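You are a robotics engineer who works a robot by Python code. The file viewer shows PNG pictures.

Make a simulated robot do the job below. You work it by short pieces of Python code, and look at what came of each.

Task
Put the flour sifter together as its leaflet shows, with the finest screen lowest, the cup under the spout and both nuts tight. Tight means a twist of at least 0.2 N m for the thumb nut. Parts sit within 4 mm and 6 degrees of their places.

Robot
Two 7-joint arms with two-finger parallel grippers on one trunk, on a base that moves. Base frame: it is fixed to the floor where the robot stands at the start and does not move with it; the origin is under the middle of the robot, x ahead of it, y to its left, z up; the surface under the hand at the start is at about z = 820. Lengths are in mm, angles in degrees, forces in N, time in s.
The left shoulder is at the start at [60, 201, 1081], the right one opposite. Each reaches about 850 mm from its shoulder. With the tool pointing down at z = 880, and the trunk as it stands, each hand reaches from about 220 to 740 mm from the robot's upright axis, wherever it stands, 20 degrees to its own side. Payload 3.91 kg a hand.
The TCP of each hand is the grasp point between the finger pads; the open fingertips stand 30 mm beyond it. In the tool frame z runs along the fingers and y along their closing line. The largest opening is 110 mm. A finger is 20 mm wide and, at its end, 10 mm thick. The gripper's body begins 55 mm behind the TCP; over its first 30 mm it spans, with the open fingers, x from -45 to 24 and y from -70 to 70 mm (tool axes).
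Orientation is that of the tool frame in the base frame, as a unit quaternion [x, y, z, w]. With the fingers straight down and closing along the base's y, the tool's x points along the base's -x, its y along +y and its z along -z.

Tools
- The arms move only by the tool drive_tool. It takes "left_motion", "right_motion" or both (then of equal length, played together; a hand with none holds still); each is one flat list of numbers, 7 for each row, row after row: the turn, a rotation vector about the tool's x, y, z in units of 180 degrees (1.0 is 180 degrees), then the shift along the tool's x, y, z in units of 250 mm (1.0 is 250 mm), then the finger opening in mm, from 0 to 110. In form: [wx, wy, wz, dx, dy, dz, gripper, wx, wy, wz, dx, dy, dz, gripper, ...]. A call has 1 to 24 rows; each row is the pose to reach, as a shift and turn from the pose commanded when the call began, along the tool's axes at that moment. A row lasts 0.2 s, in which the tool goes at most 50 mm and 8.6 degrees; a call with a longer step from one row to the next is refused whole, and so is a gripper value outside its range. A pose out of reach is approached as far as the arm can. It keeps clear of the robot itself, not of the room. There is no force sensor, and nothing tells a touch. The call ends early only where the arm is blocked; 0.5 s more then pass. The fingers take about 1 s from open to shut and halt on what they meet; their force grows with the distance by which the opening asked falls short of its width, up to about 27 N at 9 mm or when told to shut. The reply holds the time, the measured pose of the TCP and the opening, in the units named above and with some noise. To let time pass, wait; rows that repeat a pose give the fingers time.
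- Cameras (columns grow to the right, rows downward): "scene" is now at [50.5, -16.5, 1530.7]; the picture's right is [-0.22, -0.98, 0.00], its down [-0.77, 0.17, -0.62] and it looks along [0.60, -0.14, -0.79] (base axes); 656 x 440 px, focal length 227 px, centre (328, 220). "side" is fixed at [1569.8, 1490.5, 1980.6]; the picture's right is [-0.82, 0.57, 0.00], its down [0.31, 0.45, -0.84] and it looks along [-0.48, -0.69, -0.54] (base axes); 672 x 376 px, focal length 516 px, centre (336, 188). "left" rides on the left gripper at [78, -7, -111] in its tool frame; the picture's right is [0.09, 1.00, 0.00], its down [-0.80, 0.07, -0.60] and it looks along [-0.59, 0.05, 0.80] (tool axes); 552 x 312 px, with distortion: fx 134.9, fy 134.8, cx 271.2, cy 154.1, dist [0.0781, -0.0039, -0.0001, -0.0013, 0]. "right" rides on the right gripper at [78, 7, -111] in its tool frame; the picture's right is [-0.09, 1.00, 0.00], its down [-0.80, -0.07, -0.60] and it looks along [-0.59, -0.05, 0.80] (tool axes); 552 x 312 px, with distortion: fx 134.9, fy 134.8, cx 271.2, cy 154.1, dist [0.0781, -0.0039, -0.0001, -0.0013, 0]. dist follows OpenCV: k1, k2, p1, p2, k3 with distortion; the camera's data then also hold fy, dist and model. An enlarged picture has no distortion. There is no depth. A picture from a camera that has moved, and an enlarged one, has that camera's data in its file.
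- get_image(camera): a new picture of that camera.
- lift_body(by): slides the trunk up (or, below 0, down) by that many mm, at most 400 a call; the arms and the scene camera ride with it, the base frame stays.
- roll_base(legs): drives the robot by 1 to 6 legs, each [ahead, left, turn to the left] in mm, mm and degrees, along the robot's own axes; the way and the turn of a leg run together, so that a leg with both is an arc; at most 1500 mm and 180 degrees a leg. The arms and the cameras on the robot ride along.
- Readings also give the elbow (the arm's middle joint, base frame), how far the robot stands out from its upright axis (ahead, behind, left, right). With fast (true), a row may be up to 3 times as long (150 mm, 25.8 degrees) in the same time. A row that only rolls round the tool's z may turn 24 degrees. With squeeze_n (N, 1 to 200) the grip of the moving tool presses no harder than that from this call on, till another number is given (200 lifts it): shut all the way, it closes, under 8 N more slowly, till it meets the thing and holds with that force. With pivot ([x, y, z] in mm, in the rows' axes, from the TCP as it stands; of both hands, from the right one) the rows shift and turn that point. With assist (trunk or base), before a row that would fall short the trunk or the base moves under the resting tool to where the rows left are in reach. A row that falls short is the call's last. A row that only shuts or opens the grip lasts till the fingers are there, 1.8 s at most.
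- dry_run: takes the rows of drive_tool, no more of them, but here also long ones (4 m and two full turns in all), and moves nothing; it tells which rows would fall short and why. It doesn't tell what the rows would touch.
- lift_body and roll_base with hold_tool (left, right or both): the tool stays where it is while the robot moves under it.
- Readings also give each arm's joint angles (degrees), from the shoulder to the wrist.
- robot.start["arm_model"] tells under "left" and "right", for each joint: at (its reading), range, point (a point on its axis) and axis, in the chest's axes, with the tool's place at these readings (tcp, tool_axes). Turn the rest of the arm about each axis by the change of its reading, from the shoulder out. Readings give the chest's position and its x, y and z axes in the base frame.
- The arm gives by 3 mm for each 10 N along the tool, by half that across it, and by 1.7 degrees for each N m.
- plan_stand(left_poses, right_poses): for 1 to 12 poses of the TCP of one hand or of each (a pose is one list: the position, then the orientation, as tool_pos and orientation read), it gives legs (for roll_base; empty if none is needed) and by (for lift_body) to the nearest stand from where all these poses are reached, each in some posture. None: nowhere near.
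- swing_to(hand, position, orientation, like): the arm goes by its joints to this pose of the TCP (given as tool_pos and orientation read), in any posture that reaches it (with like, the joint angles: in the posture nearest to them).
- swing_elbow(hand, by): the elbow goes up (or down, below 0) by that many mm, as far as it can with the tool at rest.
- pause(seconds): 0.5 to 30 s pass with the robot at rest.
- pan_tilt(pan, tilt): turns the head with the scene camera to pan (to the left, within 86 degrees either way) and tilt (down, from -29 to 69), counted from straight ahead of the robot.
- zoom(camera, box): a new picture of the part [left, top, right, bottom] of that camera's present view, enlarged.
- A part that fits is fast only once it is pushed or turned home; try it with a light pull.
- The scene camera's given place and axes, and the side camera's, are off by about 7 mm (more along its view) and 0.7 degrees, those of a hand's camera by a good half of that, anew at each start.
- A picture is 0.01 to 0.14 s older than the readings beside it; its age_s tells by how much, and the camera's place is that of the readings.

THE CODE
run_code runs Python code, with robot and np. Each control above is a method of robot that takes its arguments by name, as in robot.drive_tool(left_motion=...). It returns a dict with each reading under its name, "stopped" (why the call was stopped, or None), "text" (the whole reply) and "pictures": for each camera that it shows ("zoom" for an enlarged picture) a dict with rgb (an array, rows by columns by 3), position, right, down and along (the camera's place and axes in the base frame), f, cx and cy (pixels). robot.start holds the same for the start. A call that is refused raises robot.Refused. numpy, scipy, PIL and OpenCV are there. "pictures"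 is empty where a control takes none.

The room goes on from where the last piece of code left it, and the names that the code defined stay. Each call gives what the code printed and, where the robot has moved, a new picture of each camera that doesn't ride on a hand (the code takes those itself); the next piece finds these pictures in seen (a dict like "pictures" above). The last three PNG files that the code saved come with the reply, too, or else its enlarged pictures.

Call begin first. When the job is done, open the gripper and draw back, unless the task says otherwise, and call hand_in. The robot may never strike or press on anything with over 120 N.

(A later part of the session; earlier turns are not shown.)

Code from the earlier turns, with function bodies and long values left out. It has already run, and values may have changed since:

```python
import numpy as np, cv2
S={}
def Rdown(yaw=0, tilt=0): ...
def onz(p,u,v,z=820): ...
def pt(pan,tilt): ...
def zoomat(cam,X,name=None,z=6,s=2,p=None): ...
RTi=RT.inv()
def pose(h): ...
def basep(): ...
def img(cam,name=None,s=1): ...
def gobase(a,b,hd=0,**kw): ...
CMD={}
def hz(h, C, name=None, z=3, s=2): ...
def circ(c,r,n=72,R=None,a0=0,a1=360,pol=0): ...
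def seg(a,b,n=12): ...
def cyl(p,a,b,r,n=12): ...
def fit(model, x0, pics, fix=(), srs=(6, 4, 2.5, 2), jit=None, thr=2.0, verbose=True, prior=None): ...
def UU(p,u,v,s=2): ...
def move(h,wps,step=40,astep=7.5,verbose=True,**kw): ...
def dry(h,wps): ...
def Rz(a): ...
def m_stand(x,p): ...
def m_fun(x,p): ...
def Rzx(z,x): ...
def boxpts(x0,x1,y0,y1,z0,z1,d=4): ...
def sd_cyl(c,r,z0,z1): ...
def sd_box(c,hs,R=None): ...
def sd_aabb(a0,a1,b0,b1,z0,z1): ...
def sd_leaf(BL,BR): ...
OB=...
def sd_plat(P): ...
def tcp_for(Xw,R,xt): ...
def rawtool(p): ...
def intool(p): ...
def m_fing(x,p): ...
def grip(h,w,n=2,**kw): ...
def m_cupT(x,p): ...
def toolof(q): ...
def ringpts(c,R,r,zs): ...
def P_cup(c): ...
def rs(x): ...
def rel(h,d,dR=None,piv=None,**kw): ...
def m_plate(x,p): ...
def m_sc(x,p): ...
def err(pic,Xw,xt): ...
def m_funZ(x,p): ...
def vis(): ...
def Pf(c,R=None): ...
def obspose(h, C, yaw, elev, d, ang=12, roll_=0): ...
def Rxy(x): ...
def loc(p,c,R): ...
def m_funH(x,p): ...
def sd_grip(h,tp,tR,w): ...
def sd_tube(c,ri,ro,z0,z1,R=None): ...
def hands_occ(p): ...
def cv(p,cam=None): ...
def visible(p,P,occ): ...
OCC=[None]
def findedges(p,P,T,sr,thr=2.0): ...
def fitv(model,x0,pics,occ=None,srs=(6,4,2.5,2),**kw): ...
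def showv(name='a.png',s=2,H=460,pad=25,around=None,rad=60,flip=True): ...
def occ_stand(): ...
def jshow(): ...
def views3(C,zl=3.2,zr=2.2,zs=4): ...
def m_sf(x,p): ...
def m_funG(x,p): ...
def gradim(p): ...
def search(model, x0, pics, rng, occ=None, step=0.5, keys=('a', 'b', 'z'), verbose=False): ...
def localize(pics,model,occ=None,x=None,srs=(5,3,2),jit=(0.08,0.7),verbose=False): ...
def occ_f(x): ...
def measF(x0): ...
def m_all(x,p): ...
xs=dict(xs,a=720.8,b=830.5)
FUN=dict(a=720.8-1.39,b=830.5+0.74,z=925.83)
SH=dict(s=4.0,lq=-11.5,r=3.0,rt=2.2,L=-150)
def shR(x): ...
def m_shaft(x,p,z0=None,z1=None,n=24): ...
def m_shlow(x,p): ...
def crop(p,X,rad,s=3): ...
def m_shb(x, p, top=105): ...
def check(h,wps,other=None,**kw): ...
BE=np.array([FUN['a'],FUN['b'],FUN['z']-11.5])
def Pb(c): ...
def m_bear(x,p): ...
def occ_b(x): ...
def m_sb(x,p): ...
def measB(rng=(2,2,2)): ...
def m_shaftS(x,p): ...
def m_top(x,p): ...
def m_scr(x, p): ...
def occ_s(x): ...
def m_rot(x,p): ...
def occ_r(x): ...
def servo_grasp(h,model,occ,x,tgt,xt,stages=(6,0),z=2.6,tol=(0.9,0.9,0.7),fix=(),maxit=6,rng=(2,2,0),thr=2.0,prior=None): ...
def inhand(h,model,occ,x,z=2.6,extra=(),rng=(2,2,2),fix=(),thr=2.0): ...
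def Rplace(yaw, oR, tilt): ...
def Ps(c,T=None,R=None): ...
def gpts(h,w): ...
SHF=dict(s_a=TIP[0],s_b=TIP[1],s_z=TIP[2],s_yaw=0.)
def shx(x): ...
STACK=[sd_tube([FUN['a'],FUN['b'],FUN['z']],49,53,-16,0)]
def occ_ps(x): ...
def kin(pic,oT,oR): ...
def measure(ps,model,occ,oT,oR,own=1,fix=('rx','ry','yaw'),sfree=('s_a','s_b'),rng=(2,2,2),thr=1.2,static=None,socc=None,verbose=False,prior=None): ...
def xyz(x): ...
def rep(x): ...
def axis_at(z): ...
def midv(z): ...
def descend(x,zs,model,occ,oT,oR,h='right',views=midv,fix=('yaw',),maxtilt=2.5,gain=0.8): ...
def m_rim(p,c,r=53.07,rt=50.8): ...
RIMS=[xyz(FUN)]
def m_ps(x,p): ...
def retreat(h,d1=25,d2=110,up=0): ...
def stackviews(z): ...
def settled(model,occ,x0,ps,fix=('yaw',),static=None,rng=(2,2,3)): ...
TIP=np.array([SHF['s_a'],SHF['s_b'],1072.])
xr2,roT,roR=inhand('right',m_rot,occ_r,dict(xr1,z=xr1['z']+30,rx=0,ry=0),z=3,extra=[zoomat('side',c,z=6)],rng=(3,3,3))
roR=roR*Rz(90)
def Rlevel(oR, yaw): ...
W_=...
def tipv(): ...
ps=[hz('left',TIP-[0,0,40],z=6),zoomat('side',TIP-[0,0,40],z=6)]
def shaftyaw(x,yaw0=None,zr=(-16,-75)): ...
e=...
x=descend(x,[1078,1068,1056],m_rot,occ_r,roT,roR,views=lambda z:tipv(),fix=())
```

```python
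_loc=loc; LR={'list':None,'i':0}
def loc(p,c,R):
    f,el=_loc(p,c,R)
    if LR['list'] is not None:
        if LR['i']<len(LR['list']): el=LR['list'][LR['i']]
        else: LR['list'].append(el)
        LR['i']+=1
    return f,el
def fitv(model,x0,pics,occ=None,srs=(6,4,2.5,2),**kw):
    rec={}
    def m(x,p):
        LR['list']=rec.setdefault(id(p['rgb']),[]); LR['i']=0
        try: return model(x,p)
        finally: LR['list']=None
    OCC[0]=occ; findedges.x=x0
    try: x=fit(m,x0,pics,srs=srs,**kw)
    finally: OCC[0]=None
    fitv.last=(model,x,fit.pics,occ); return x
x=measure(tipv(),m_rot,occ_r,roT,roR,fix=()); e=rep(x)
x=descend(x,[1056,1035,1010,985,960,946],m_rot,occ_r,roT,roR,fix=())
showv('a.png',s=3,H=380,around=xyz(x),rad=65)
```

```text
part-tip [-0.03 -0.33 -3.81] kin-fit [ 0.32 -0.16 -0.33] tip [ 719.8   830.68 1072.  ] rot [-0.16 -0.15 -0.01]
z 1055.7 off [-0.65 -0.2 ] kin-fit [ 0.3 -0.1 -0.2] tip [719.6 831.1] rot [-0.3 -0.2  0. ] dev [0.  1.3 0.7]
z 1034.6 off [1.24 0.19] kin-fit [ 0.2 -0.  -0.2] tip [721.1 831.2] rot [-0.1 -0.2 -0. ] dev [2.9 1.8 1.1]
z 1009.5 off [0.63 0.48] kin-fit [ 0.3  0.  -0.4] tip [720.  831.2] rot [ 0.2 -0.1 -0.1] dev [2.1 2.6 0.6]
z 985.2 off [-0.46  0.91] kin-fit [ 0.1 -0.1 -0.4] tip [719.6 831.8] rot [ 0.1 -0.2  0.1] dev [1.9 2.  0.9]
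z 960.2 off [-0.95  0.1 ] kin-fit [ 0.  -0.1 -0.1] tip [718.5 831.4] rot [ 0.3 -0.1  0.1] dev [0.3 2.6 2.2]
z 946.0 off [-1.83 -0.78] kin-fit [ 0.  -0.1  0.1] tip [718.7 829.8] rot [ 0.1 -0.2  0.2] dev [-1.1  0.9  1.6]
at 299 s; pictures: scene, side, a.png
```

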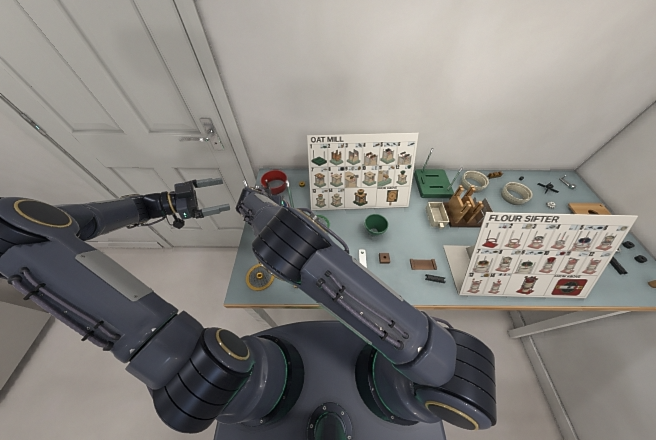

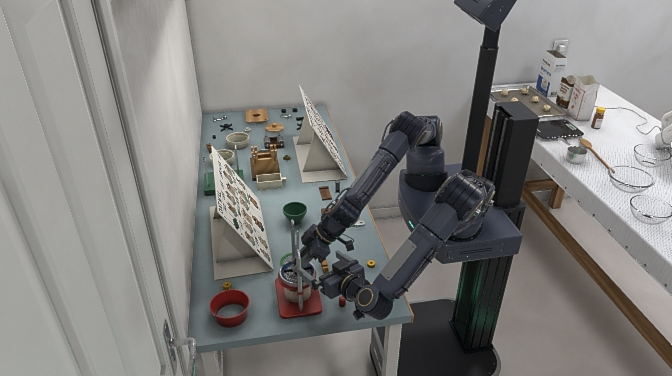

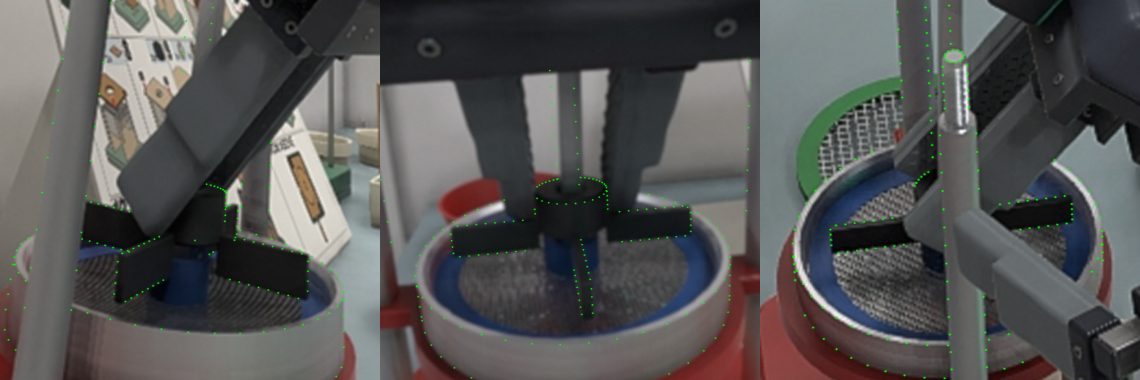

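```python
rel('right',[720.6-x['a'],830.5-x['b'],941.3-x['z']],verbose=False)
x=measure(midv(940),m_rot,occ_r,roT,roR,fix=(),verbose=True)
grip('right',40,2)
W_=retreat('right'); move('right',W_,step=25)
def refit_funnel(ps,inner=None,x0=None,occ=None):
    # stand is the reference; funnel rim, shaft tip and an inner part are free
    def m(x,p): return m_stand(xs,p)+m_shaft(shx(x),p,z0=-110)+m_rim(p,[x['f_a'],x['f_b'],x['f_z']])+(inner(x,p) if inner else [])
    o=lambda x:occ_ps(x)+(occ(x) if occ else [])
    y=dict(x0 or {},f_a=RIMS[-1][0],f_b=RIMS[-1][1],f_z=RIMS[-1][2],s_a=SHF['s_a'],s_b=SHF['s_b'])
    return fitv(m,y,ps,o,jit=(0.08,0.7),srs=(5,3,2,1.5),thr=1.2,prior={k:(v,3) for k,v in y.items()})
y=refit_funnel(stackviews(960),m_rot,dict(a=720.3,b=830.7,z=940.8,yaw=0),occ_r); showv('a.png',s=2,H=380,around=axis_at(935),rad=70)
```

```text
{'a': 721.25, 'b': 829.99, 'z': 941.48, 'rx': 0.25, 'ry': -0.28, 'yaw': 0.22, 's_a': 719.39, 's_b': 832.09} | inl ['123/346', '152/358', '175/376'] med [0.35 0.29 0.24]
right width 40.0 dev [1.2 2.1 1. ]
right p=[ 645.2  829.9 1049. ] z=[ 0.643 -0.002 -0.766] y=[0.007 1.    0.003] w=40.0 j=[-72.  69. -35.  74. -20.  35.  69.]
{'a': 721.4, 'b': 829.69, 'z': 941.57, 'yaw': -0.17, 'f_a': 719.87, 'f_b': 830.88, 'f_z': 925.87, 's_a': 717.77, 's_b': 826.37} | inl ['183/506', '253/518', '252/524'] med [0.39 0.24 0.2 ]
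at 302 s; pictures: scene, side, a.png
```

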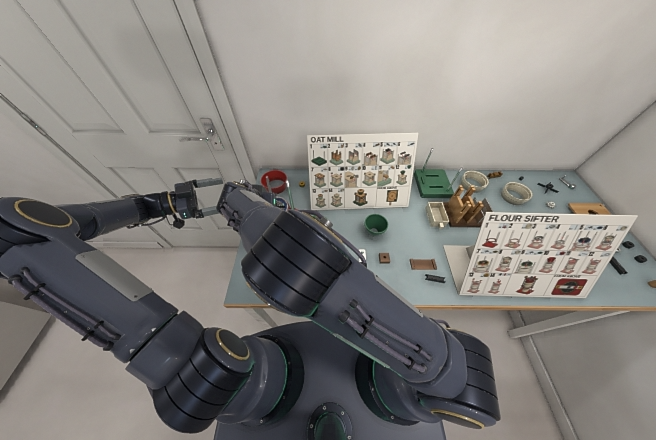

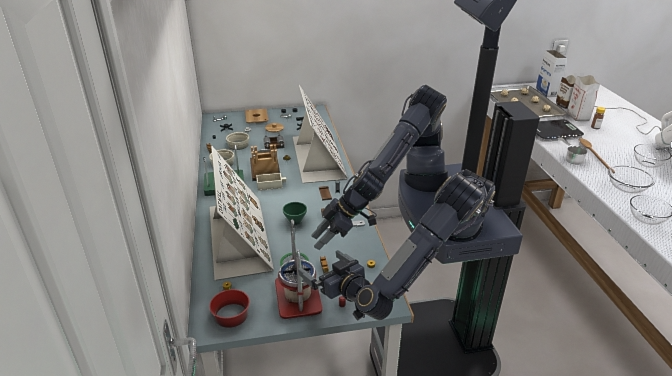

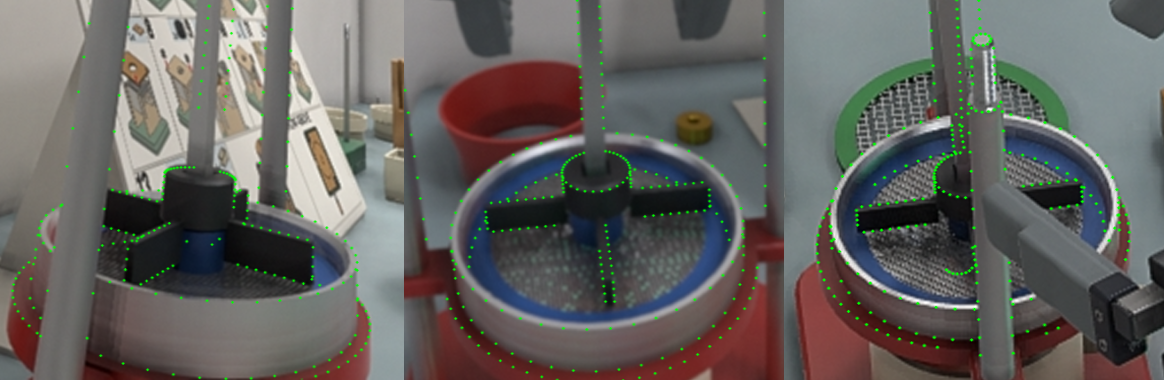

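```python
def find_tip(ps,rng=(14,14,3),z0=-110,name='a.png'):
    pl=localize(ps,m_top,lambda x:occ_stand(),srs=(6,3,2))
    mt=lambda x,p:m_shaft(x,p,z0=-30,n=8)
    x1=search(mt,dict(a=SHF['s_a'],b=SHF['s_b'],z=1072,yaw=SHF['s_yaw']),pl,rng,lambda x:occ_stand(),step=0.7)
    x1.update(ry=np.degrees((x1['a']-BE[0])/160),rx=-np.degrees((x1['b']-BE[1])/160))
    y=fitv(lambda x,p:m_top(x,p)+m_shaft(x,p,z0=z0),x1,pl,lambda x:occ_stand(),srs=(4,3,2),thr=0.8,jit=(0.05,0.4),prior={k:(v,3) for k,v in x1.items()})
    print('foot',np.round(xyz(y)+shR(y).apply([0,0,-158]),1))
    if name: showv(name,s=2,H=420,around=[720,830,1010],rad=90)
    return y
y=find_tip([hz('left',[720,830,1010],z=2.6),hz('right',[720,830,1010],z=1.8),zoomat('side',[720,830,1000],z=4)])
```

```text
{'a': 727.93, 'b': 825.64, 'z': 1071.72, 'yaw': 0.54, 'ry': 2.72, 'rx': 1.73} | inl ['133/156', '106/156', '137/174'] med [0.16 0.23 0.22]
foot [720.4 830.4 914. ]
at 302 s; pictures: a.png
```

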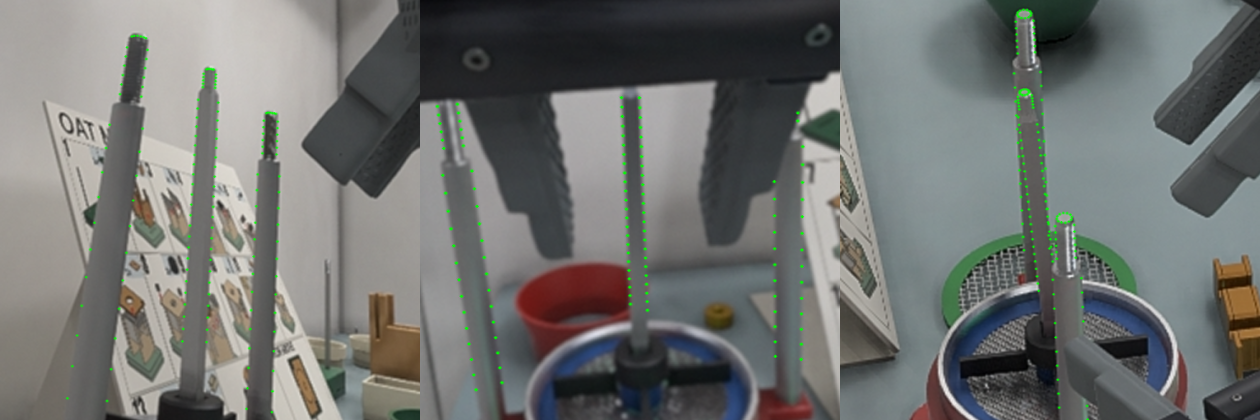

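```python
BE=np.array([720.0,830.7,914.3]); FUN.update(a=719.9,b=830.8); RIMS=[xyz(FUN)]; STACK[:]=[sd_tube(xyz(FUN),49,53,-16,0)]
SHF.update(s_a=y['a'],s_b=y['b'],s_yaw=y['yaw']); OB['shaft']=sd_cyl((724,828),10,900,1072)
def travel(keepR=None):
    a,b,_=basep()
    WL=[(CMD['left'][0]+[-60,50,60],CMD['left'][1]),([a+300,b+330,1230],Rdown(0),110)]
    WR=[(CMD['right'][0]+[-30,0,80],CMD['right'][1]),([a+320,b-260,1230],keepR or Rdown(0))]
    return WL,WR
WL,WR=travel()
check('right',WR,lim=25); move('right',WR); check('left',WL,lim=25); move('left',WL)
print(S['stands out'])
gobase(140,-60); gobase(235,-60); pt(-10,50)
p=img('scene')
q1=zoomat('scene',[880,-140,840],'a.png',z=5,p=p)
```

```text
clear
right p=[ 458.2  363.3 1231.9] z=[-0.002  0.008 -1.   ] y=[-0.001  1.     0.008] w=40.0 j=[-63. -12. -44. 105. -27.  91.  21.]
clear
left p=[ 439.2  949.5 1230.3] z=[-0.     0.002 -1.   ] y=[-0.003  1.     0.002] w=110.1 j=[ 42. -14.  29. 104. -13.  84. -12.]
[368.0, 287.0, 396.0, 450.0]
base [137.1 -59.8  -0.3] None [368.0, 287.0, 396.0, 449.0]
base [ 2.323e+02 -5.940e+01  2.000e-01] None [368.0, 287.0, 395.0, 450.0]
at 317 s; pictures: scene, side, a.png
```

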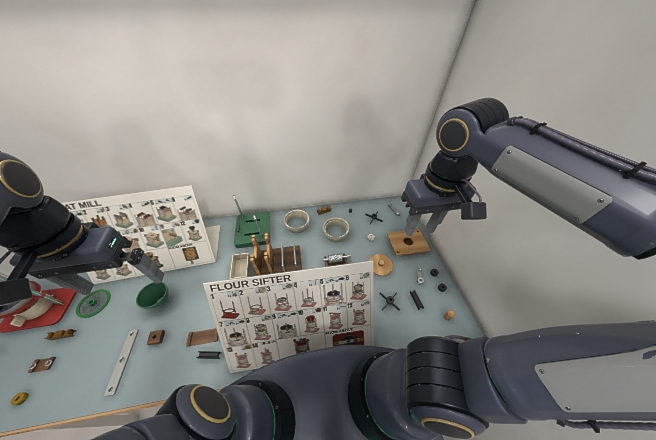

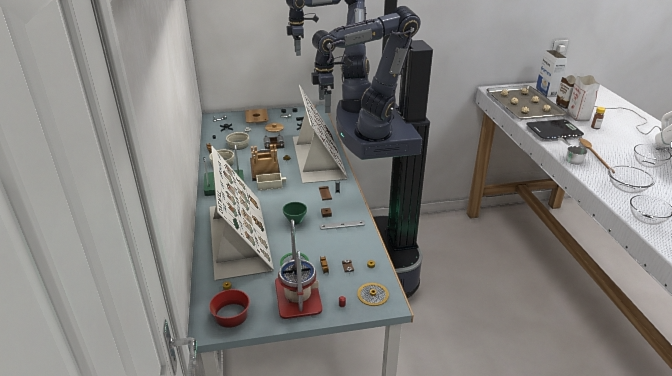

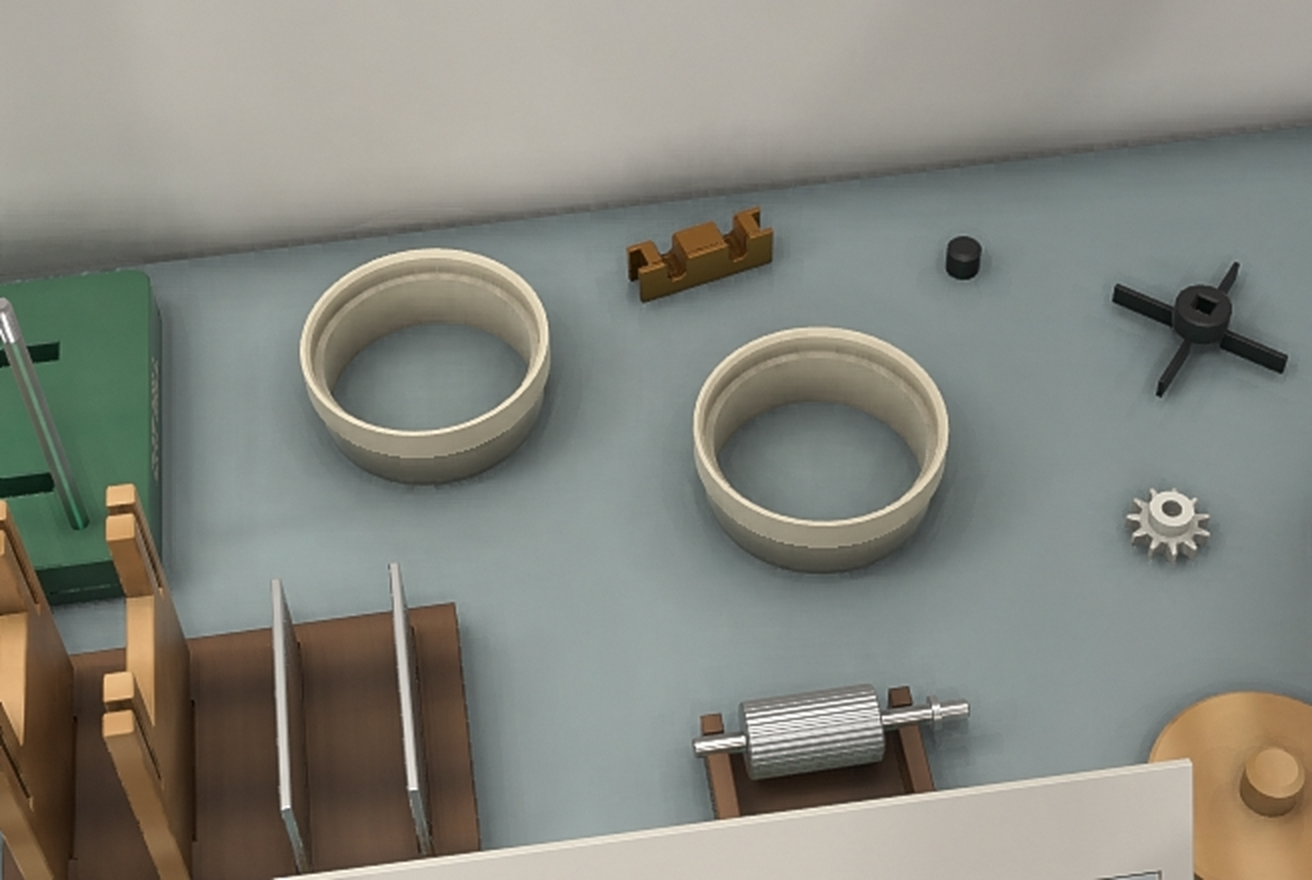

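```python
q2=zoomat('side',[820,-100,870],'b.png',z=6,s=2)
NG=dict(ro=53.0,rt=50.8,zc=-15,zs=-11,rs=44.7,H=-42,rb=48.2)
def m_ring(x,p):
    g=dict(NG); g.update(x); R=Rxy(x); c=np.array([x['a'],x['b'],x['z']]); f,el=loc(p,c,R); D=lambda z:c+R.apply([0,0,z])
    if el>4: L=[circ(c,g['ro'],64,R)]
    else: L=[circ(c,g['ro'],32,R,a0=f-85,a1=f+85)]
    if el>15: L+=[circ(c,g['rt'],32,R,a0=f-80,a1=f+80)]
    if el>25: L+=[circ(D(g['H']),g['rs'],20,R,a0=f+125,a1=f+235)]
    if el<70: L+=[circ(D(g['zc']),g['ro'],24,R,a0=f-75,a1=f+75),circ(D(g['H']),g['rb'],24,R,a0=f-75,a1=f+75)]
    if el<50: L+=cyl(p,D(-2),D(g['zc']+2),g['ro'],5)+cyl(p,D(g['zc']-3),D(g['H']+3),g['rb'],8)
    return L
def occ_n(x):
    c=[x['a'],x['b'],x['z']];R=Rxy(x); return [sd_tube(c,49.5,53,-15,0,R),sd_tube(c,44.7,48.2,NG['H'],-11,R)]
XR=[]
for (u,v) in((425,342),(821,425)):
    c=onz(*UU(q1,u,v),860); x0=search(m_ring,dict(NG,a=c[0],b=c[1],z=860),[q1],(6,6,0),occ_n)
    x=fitv(m_ring,x0,[q1],occ_n,fix=('zs','z'),srs=(5,3,2)); XR.append(x)
showv('a.png',s=3,H=400)
for n,(u,v) in dict(cap=(963,262),rot=(1202,305),brass=(700,250),gear=(1168,520),roll=(810,730),plate1=(394,565),plate1f=(415,800),wood=(121,490),woodf=(120,715)).items(): print(n,np.round(onz(*UU(q1,u,v),835)),np.round(onz(*UU(q1,u,v),900)))
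```

```text
{'ro': 52.99, 'rt': 50.32, 'zc': -14.82, 'zs': -11, 'rs': 44.41, 'H': -41.11, 'rb': 47.92, 'a': 938.88, 'b': -47.18, 'z': 860.0} | inl ['154/190'] med [0.11]
{'ro': 52.98, 'rt': 50.34, 'zc': -14.9, 'zs': -11, 'rs': 46.41, 'H': -43.24, 'rb': 46.55, 'a': 864.47, 'b': -205.42, 'z': 860.0} | inl ['144/164'] med [0.09]
cap [ 965. -293.  835.] [ 907. -273.  900.]
rot [ 921. -392.  835.] [ 867. -365.  900.]
brass [ 993. -176.  835.] [ 933. -166.  900.]
gear [ 808. -342.  835.] [ 764. -319.  900.]
roll [ 735. -176.  835.] [ 697. -167.  900.]
plate1 [841. -24. 835.] [794. -28. 900.]
plate1f [731. -24. 835.] [693. -28. 900.]
wood [899.  86. 835.] [847.  72. 900.]
woodf [788.  86. 835.] [745.  73. 900.]
at 317 s; pictures: b.png, a.png
```

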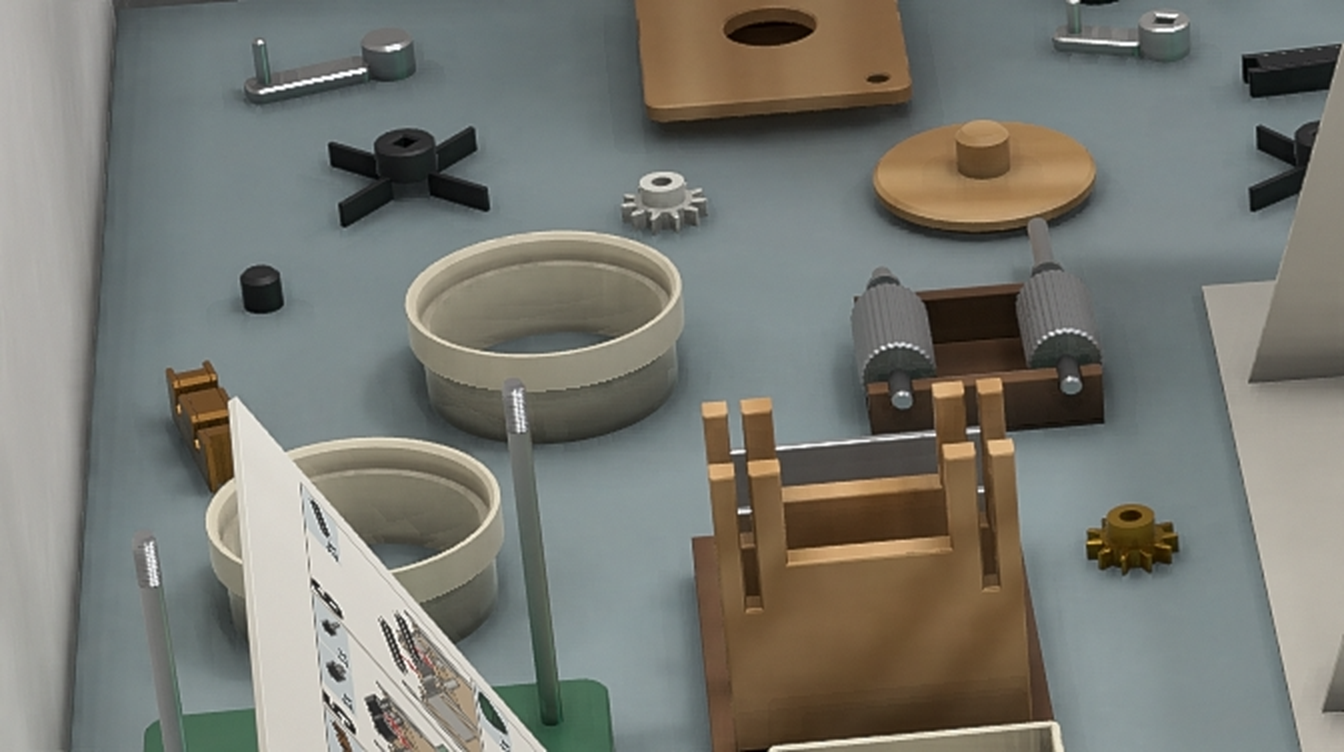

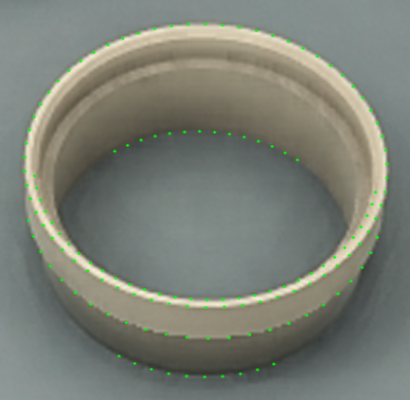

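```python
NG.update(ro=53.0,rt=50.35,zc=-14.85,rs=44.45,H=-41.1,rb=47.95)
print(onz(*UU(q1,1000,152),819),onz(*UU(q1,300,248),819))
OB['wall']=lambda P:1018-P[:,0]
OB.update(rack=sd_aabb(680,820,50,165,820,960),plates=sd_aabb(680,820,-55,50,820,905),rollers=sd_aabb(630,760,-250,-120,820,875),brass=sd_aabb(975,1005,-215,-135,820,842),
  ring1=sd_cyl((938.9,-47.2),53,820,861),gbase=sd_aabb(850,1020,60,225,820,845),grod1=sd_cyl((880,95),8,820,1010),grod2=sd_cyl((995,190),8,820,1010),gear=sd_cyl((810,-343),18,820,838),
  wplate=sd_aabb(690,830,-560,-420,820,840),lid=sd_cyl((680,-350),48,820,845),rotor3=sd_cyl((917,-390),43,820,841),cap=sd_cyl((965,-293),9,820,837),rotor2=sd_cyl((530,-332),43,820,841))
TILT=33
def ring_grasp(c,hd):
    R=Rdown(hd,TILT); off=Rz(hd).apply([-4.2,47.85,-24]); return R,off
N2=dict(a=864.5,b=-205.4,z=860.)
Ra,off=ring_grasp(xyz(N2),8)
Pa=tcp_for(xyz(N2)+off,Ra,[9.5,0,29.5])
W_=[([700,-250,1230],Rdown(0,15),34),(Pa+[-20,0,230],Ra,34),(Pa+[0,0,42],Ra,34)]
check('right',W_+[(Pa,Ra,34)],lim=35); print(dry('right',W_+[(Pa,Ra)]))
move('right',W_[:2]); print('elbow',RTi.apply(S['right_elbow']),S['stands out'])
```

```text
[1047.25505392 -332.45012121  819.        ] [1041.16200642    6.51872994  819.        ]
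{('finger', 'table'): (15.3, [846.0, -160.0, 866.0]), ('cam', 'rollers'): (26.2, [846.0, -160.0, 866.0])}
every row is in reach
right p=[ 826.7 -158.4 1094. ] z=[ 0.537  0.076 -0.84 ] y=[-0.143  0.99  -0.002] w=34.0 j=[-41.  39. -36.  93.   0.  24.   3.]
elbow [ 456.9499273  -217.47092666 1436.        ] [619.0, 287.0, 396.0, 298.0]
at 320 s; pictures: scene, side
```

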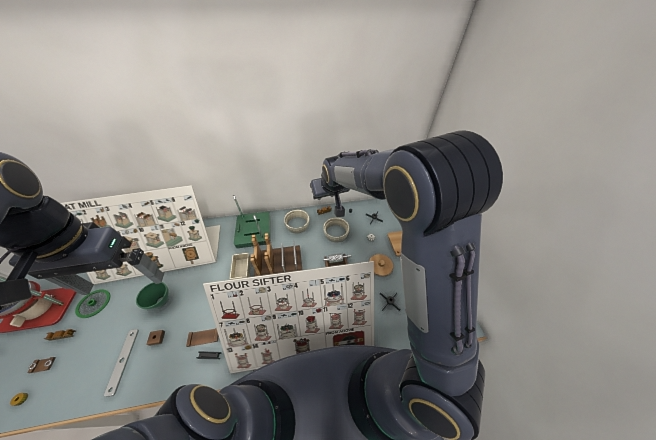

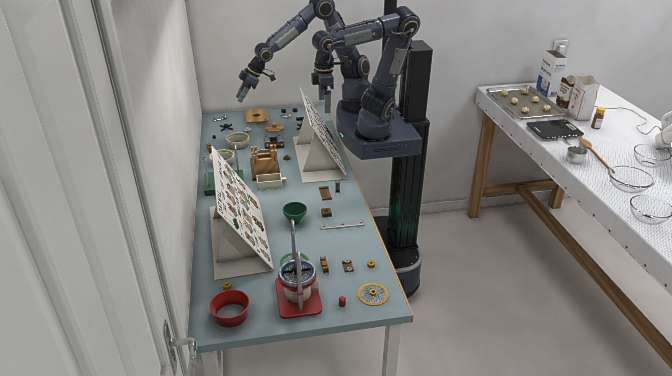

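```python
OB['wall']=lambda P:1036-P[:,0]
def armclear(h):
    tp,tR=pose(h); w=tp-tR.apply([0,0,205]); e=RTi.apply(S[h+'_elbow']); a,b,hd=basep()
    sh=np.array([a,b,0])+Rz(hd).apply([59,201 if h=='left' else -201,S['chest position'][2]])
    P=np.concatenate([np.linspace(e,w,30),np.linspace(sh,e,30)])
    d={k:round(float(f(P).min()-55)) for k,f in OB.items() if k!='platform'}; k=min(d,key=d.get); print('arm clear',k,d[k],'elbow',np.round(e)); return d[k]
move('right',[(Pa+[-10,0,130],Ra,34)]); armclear('right')
move('right',[(Pa+[0,0,42],Ra,34)]); armclear('right')
f=hz('right',xyz(N2),z=2.2)
x=fitv(m_ring,search(m_ring,N2,[f],(5,5,1),occ_n),[f],occ_n,srs=(4,3,2)); showv('a.png',s=2,H=380,pad=60)
print(err(f,xyz(x)+off,[9.5,0,29.5]))
```

```text
right p=[ 839.1 -161.   994.1] z=[ 0.539  0.074 -0.839] y=[-0.14   0.99  -0.003] w=34.0 j=[-32.  50. -30.  95.   2.  10.   1.]
arm clear leafS 117 elbow [ 510. -208. 1394.]
right p=[ 847.7 -158.9  905.4] z=[ 0.539  0.074 -0.839] y=[-0.14   0.99  -0.003] w=34.0 j=[-24.  61. -25.  92.   3.   1.   1.]
arm clear leafS 81 elbow [ 565. -198. 1337.]
{'a': 866.22, 'b': -204.59, 'z': 860.77} | inl ['124/190'] med [0.32]
[ -1.30446037  -0.29990867 -39.44097496]
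at 322 s; pictures: scene, side, a.png
```

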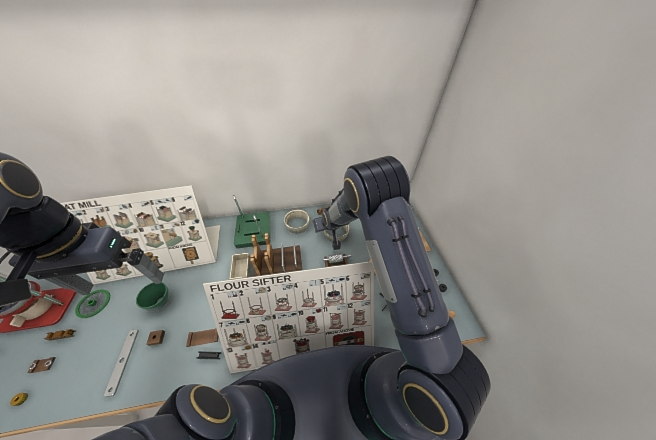

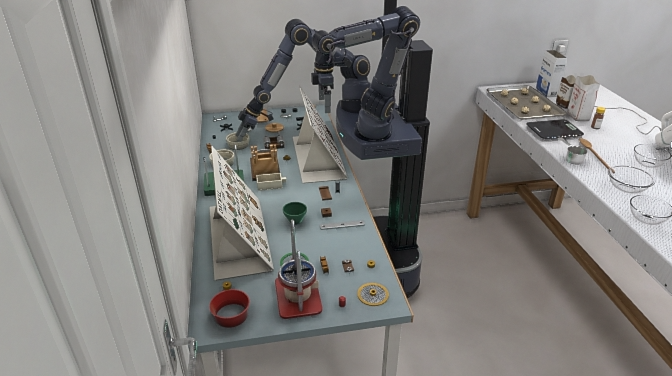

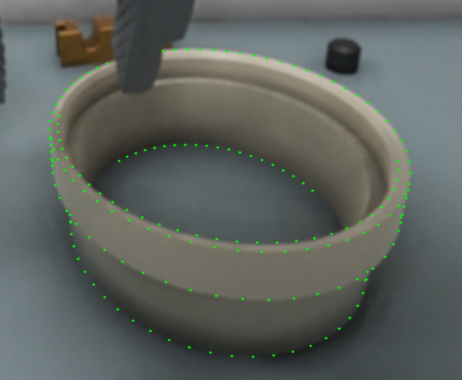

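```python
rel('right',err(f,xyz(x)+off+[0,0,8],[9.5,0,29.5]),verbose=False)
x,f=servo_grasp('right',m_ring,occ_n,x,off,[9.5,0,29.5],stages=(0,),z=2.2,tol=(1.2,1.0,1.0)); armclear('right')
grip('right',0,3); rel('right',[0,0,40])
c=xyz(x)+[0,0,40]
xn,riT,riR=inhand('right',m_ring,occ_n,dict(x,z=x['z']+40,rx=0,ry=0),z=2.2,extra=[zoomat('side',c,z=6)],rng=(3,3,3))
print(riT); showv('a.png',s=2,H=340)
```

```text
0 [ 1.32  0.5  -8.39] {'a': 865.5, 'b': -205.4, 'z': 860.3}
0 [ 0.6  -0.42 -0.59] {'a': 865.7, 'b': -206.5, 'z': 860.4}
arm clear leafS 67 elbow [ 579. -195. 1311.]
right width 8.3 dev [ 0.7  1.1 -2. ]
right p=[ 843.1 -158.3  908.1] z=[ 0.538  0.073 -0.84 ] y=[-0.14   0.99  -0.003] w=8.3 j=[-25.  60. -25.  93.   3.   1.   1.]
{'a': 862.61, 'b': -202.98, 'z': 901.39, 'rx': 0.32, 'ry': -0.15} | inl ['98/170', '116/190'] med [0.24 0.19]
[ -6.06386974 -47.91869887  12.84632651]
at 325 s; pictures: scene, side, a.png
```

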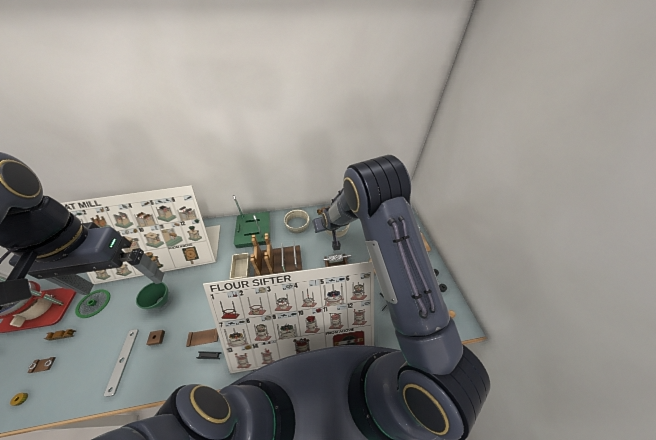

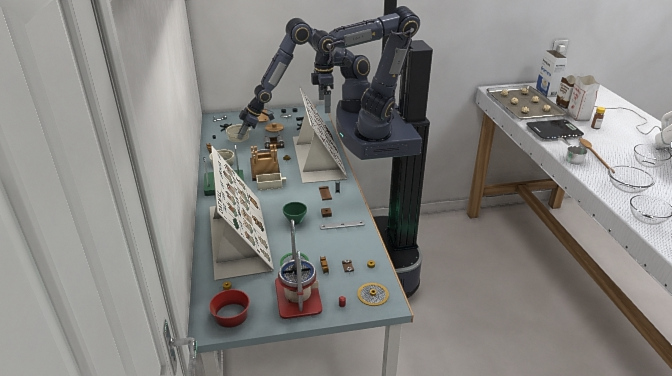

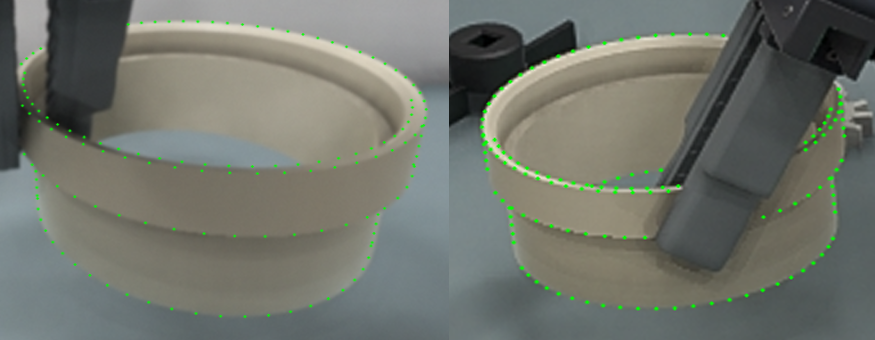

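```python
load=np.concatenate([ringpts(riT,riR,53,[0,-15]),ringpts(riT,riR,48,[-41])])
p,R=CMD['right']
W_=[([p[0]-20,p[1],1200],R),([640,-230,1215],R)]
check('right',W_,extra=load,lim=30); move('right',W_); armclear('right'); print(S['stands out'])
def goto_stand(a=140,b=620):
    gobase(a,basep()[1]); gobase(a,b)
def observer(zc=1000,elev=0,ang=10,d=280,yaw=-65):
    Po,Ro=obspose('left',[720,830,zc],yaw,elev,d,ang=ang)
    WL=[(Po,Ro,110)] if np.linalg.norm(CMD['left'][0]-Po)<130 else [(Po+[-70,50,70],Rdown(yaw*0.7,55),110),(Po,Ro,110)]
    b=check('left',WL,lim=25)
    if not b: move('left',WL)
goto_stand(); pt(0,55); observer()
y=find_tip([hz('left',[720,830,1010],z=2.6),zoomat('scene',[720,830,1000],z=5),zoomat('side',[720,830,1000],z=4)])
```

```text
clear
right p=[ 637.1 -230.7 1214.3] z=[ 0.538  0.073 -0.84 ] y=[-0.14   0.99  -0.003] w=8.2 j=[-78. -11. -48. 118. -45.  54.  37.]
arm clear rwall 100 elbow [ 279. -431. 1433.]
[429.0, 287.0, 396.0, 451.0]
base [141.5 -58.    0. ] None [431.0, 287.0, 395.0, 451.0]
base [1.429e+02 6.281e+02 4.000e-01] None [429.0, 287.0, 395.0, 452.0]
clear
left p=[ 661.8  977.3 1055.6] z=[ 0.419 -0.891 -0.171] y=[0.905 0.426 0.   ] w=110.1 j=[  48.   45.   12.   79.   53.   80. -132.]
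{'a': 728.01, 'b': 825.63, 'z': 1071.75, 'yaw': -5.31, 'ry': 2.74, 'rx': 1.87} | inl ['129/156', '140/174', '143/174'] med [0.27 0.2  0.25]
foot [720.5 830.8 914. ]
at 338 s; pictures: scene, side, a.png
```

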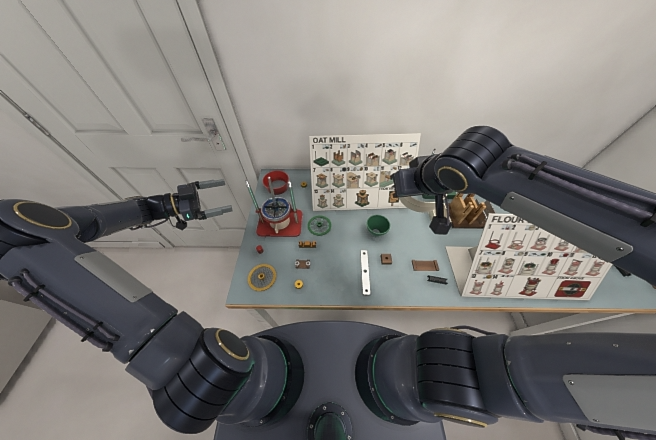

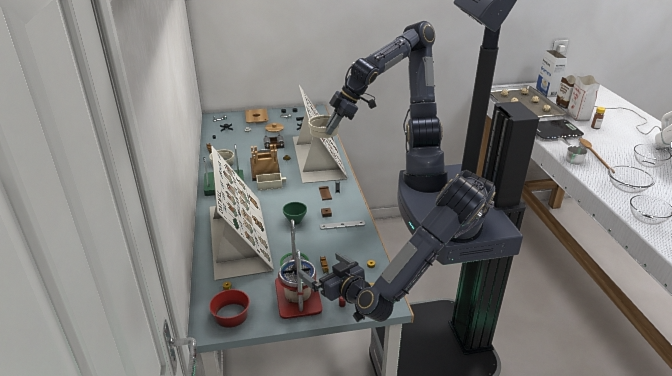

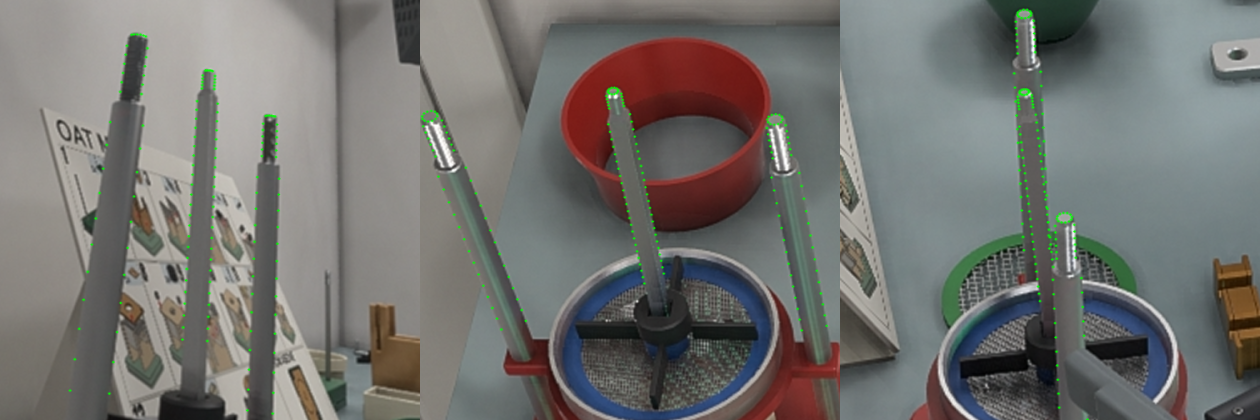

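```python
SHF.update(s_a=y['a'],s_b=y['b'],s_yaw=0)
Rp=Rlevel(riR,22); C0=np.array([720.3,830.7,0])
W_=[(Ps([620,700,1170],riT),Rp),(Ps(C0+[0,0,1135],riT),Rp),(Ps(C0+[0,0,1040],riT),Rp),(Ps(C0+[0,0,982],riT),Rp)]
check('right',W_+[(Ps(C0+[0,0,960],riT),Rp)],extra=load,lim=15,ign=('funnel','sring')); print(dry('right',W_))
move('right',W_[:2]); 
def ringv(z): 
    c=[720,830,z-15]; return [hz('left',c,z=2.6),hz('right',c,z=1.9),zoomat('side',c,z=4)]
x=measure(ringv(1110),m_ring,occ_n,riT,riR,fix=('yaw',),sfree=(),verbose=True)
rel('right',[C0[0]-x['a'],C0[1]-x['b'],1040-x['z']],step=33,verbose=False)
x=measure(ringv(1040),m_ring,occ_n,riT,riR,fix=('yaw',),sfree=(),verbose=True)
rel('right',[C0[0]-x['a'],C0[1]-x['b'],978-x['z']],step=33,verbose=False)
x=measure(ringv(975),m_ring,occ_n,riT,riR,fix=('yaw',),sfree=(),verbose=True); print(x['kin']-xyz(x))
showv('a.png',s=2,H=420,around=[720,830,950],rad=75)
```

```text
{('load', 'postL'): (10.9, [686.0, 866.0, 1083.0]), ('load', 'postR'): (11.9, [686.0, 866.0, 967.0]), ('body', 'shaft'): (13.3, [686.0, 866.0, 1012.0])}
every row is in reach
right p=[ 684.4  869.2 1143.3] z=[ 0.469  0.259 -0.844] y=[-0.498  0.867 -0.01 ] w=8.2 j=[-58.  62. -24.  56.  -3.  47.  16.]
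{'a': 717.49, 'b': 833.27, 'z': 1137.09, 'rx': 0.23, 'ry': 0.33, 'yaw': np.float64(21.63)} | inl ['166/338', '219/420', '231/440'] med [0.28 0.29 0.19]
{'a': 719.23, 'b': 830.77, 'z': 1040.37, 'rx': 0.34, 'ry': 0.35, 'yaw': np.float64(21.64)} | inl ['148/338', '198/402', '280/440'] med [0.3  0.36 0.22]
{'a': 721.28, 'b': 831.32, 'z': 976.53, 'rx': 0.26, 'ry': 0.33, 'yaw': np.float64(21.7)} | inl ['162/338', '199/402', '264/440'] med [0.26 0.27 0.19]
[0.60611425 0.37029485 0.22165113]
at 343 s; pictures: scene, side, a.png
```

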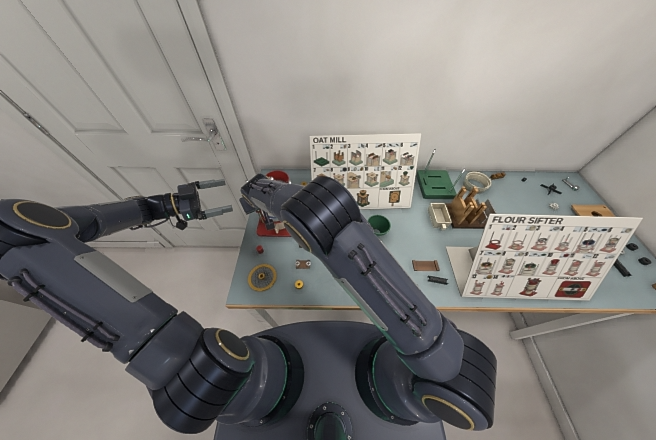

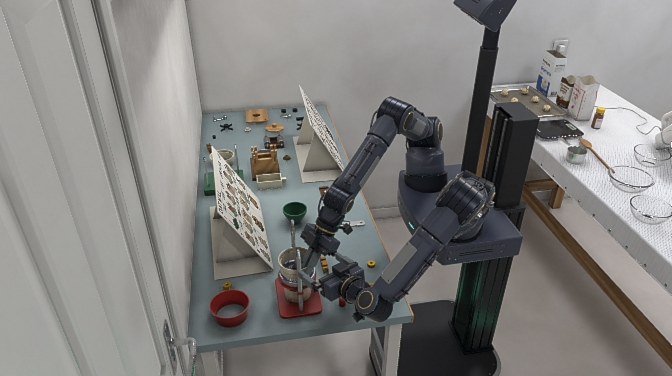

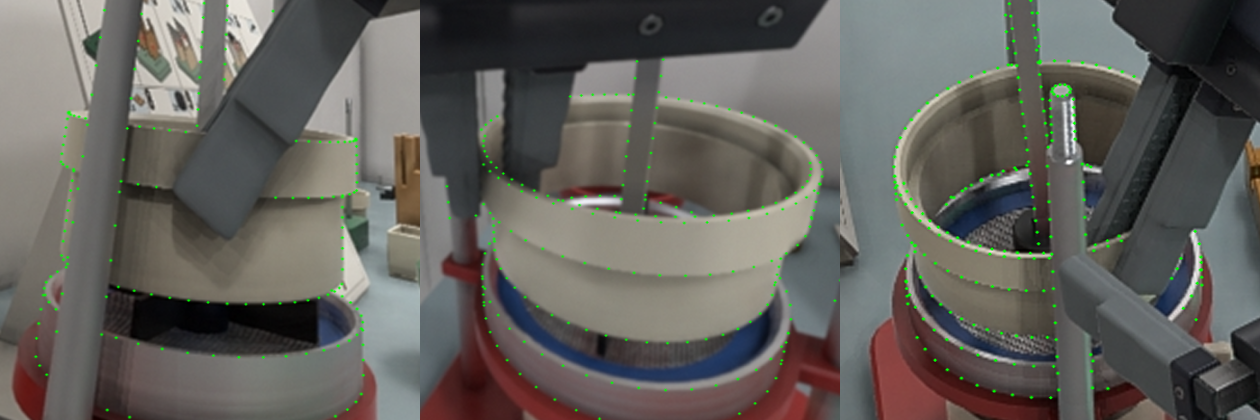

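```python
def servo_place(x,tgt,meas,h='right',tol=0.55,maxit=7,level=True,ztol=1.5,gain=0.9):
    for i in range(maxit):
        e=np.array(tgt,float)-xyz(x); t=np.hypot(x['rx'],x['ry'])
        if np.abs(e[:2]).max()<tol and abs(e[2])<ztol: break
        dR=Rxy(x).inv() if (level and t>0.35) else None
        rel(h,e*[gain,gain,1],dR,xyz(x) if dR is not None else None,verbose=False); x=meas()
        print(np.round(xyz(x)-tgt,2),'rot',np.round([x['rx'],x['ry'],x['yaw']],2),'kin-fit',np.round(x['kin']-xyz(x),1))
    return x
mR=lambda z=968:measure(ringv(z),m_ring,occ_n,riT,riR,fix=('yaw',),sfree=())
x=servo_place(x,[720.1,830.8,970],mR)
for z in(963,960):
    rel('right',[(720.1-x['a'])*.5,(830.8-x['b'])*.5,z-x['z']],verbose=False); x=mR()
    print(np.round(xyz(x),2),np.round([x['rx'],x['ry']],2),np.round(x['kin']-xyz(x),1),np.round(pose('right')[0]-CMD['right'][0],1))
    if abs(x['z']-z)>2.5: break
showv('a.png',s=2,H=400,around=[720,830,945],rad=75)
```

```text
[ 0.45 -0.48 -0.7 ] rot [ 0.32  0.04 22.29] kin-fit [0.6 0.3 0.3]
[720.85 830.54 963.12] [ 0.21 -0.01] [0.5 0.3 0.4] [-0.5  3.   0.7]
[720.7  830.16 959.95] [ 0.21 -0.09] [0.2 0.4 0.4] [0.2 3.  0.4]
at 345 s; pictures: scene, side, a.png
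```

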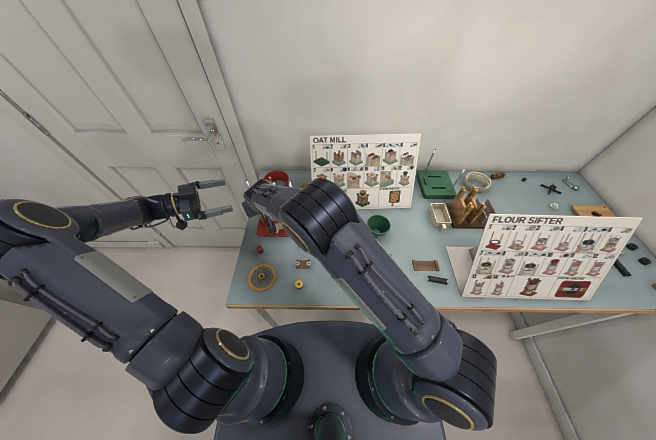

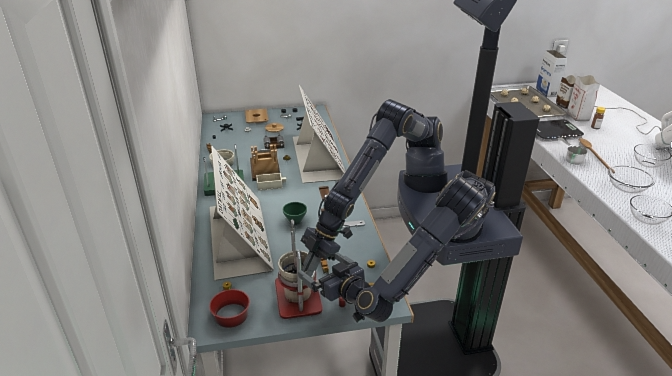

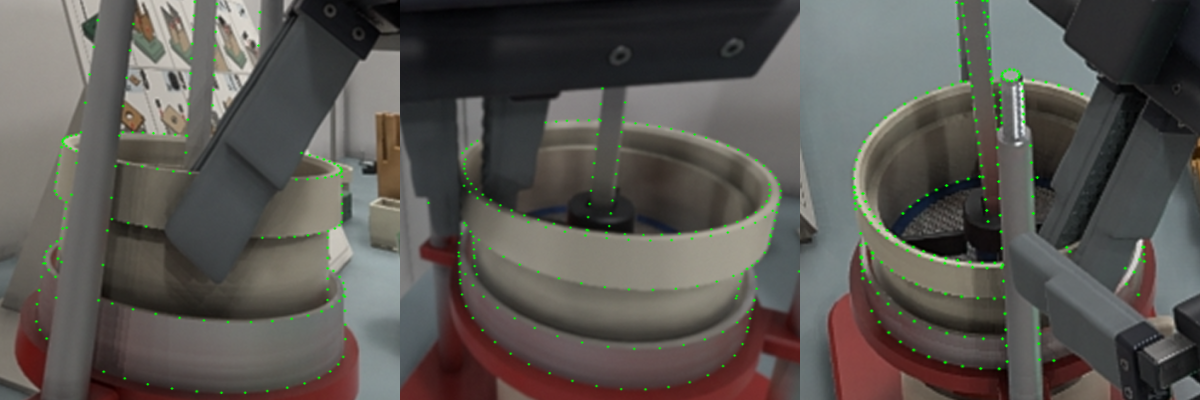

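```python
grip('right',26,2)
p,R=CMD['right']; W_=[(p+[0,0,36],R),(p+[0,0,36]-R.apply([0,0,90]),R)]
check('right',W_); move('right',W_,step=20)
xN1=settled(m_ring,occ_n,dict(a=720.6,b=830.3,z=959.9,rx=0,ry=0,yaw=0),stackviews(960))
showv('a.png',s=2,H=300,around=[720,830,945],rad=70)
RIMS.append(xyz(xN1)); STACK.extend(occ_n(xN1)); OB['funnel']=sd_cyl((720.5,830.5),53.3,890,960)
YE=np.array([488,864,833.])
print(onz(img('scene'),261,276,823))
for hd in(40,55,70,90):
    Ra=Rdown(hd,40); Pa=tcp_for(YE+[0,0,-8.3],Ra,[9.5,0,29.5])
    print(hd,end=' '); check('right',[(Pa,Ra,40)],start=(Pa+[0,0,60],Ra),ign=('yellow','table'),lim=30)
```

```text
right width 25.9 dev [0.3 3.  0.3]
{('finger', 'shaft'): (12.4, [688.0, 863.0, 1002.0]), ('body', 'shaft'): (12.9, [688.0, 863.0, 978.0])}
right p=[ 646.7  840.7 1077.3] z=[ 0.475  0.263 -0.84 ] y=[-0.506  0.863 -0.016] w=25.9 j=[-62.  59. -27.  77.  -2.  30.  17.]
{'a': 720.56, 'b': 830.11, 'z': 959.68, 'rx': -0.3, 'ry': 0.33, 'yaw': 0, 's_a': 728.63, 's_b': 825.13} | inl ['203/370', '151/434', '265/440'] med [0.3  0.6  0.21]
[492.30123415 868.26594425 823.        ]
40 clear
55 clear
70 clear
90 clear
at 348 s; pictures: scene, side, a.png
```

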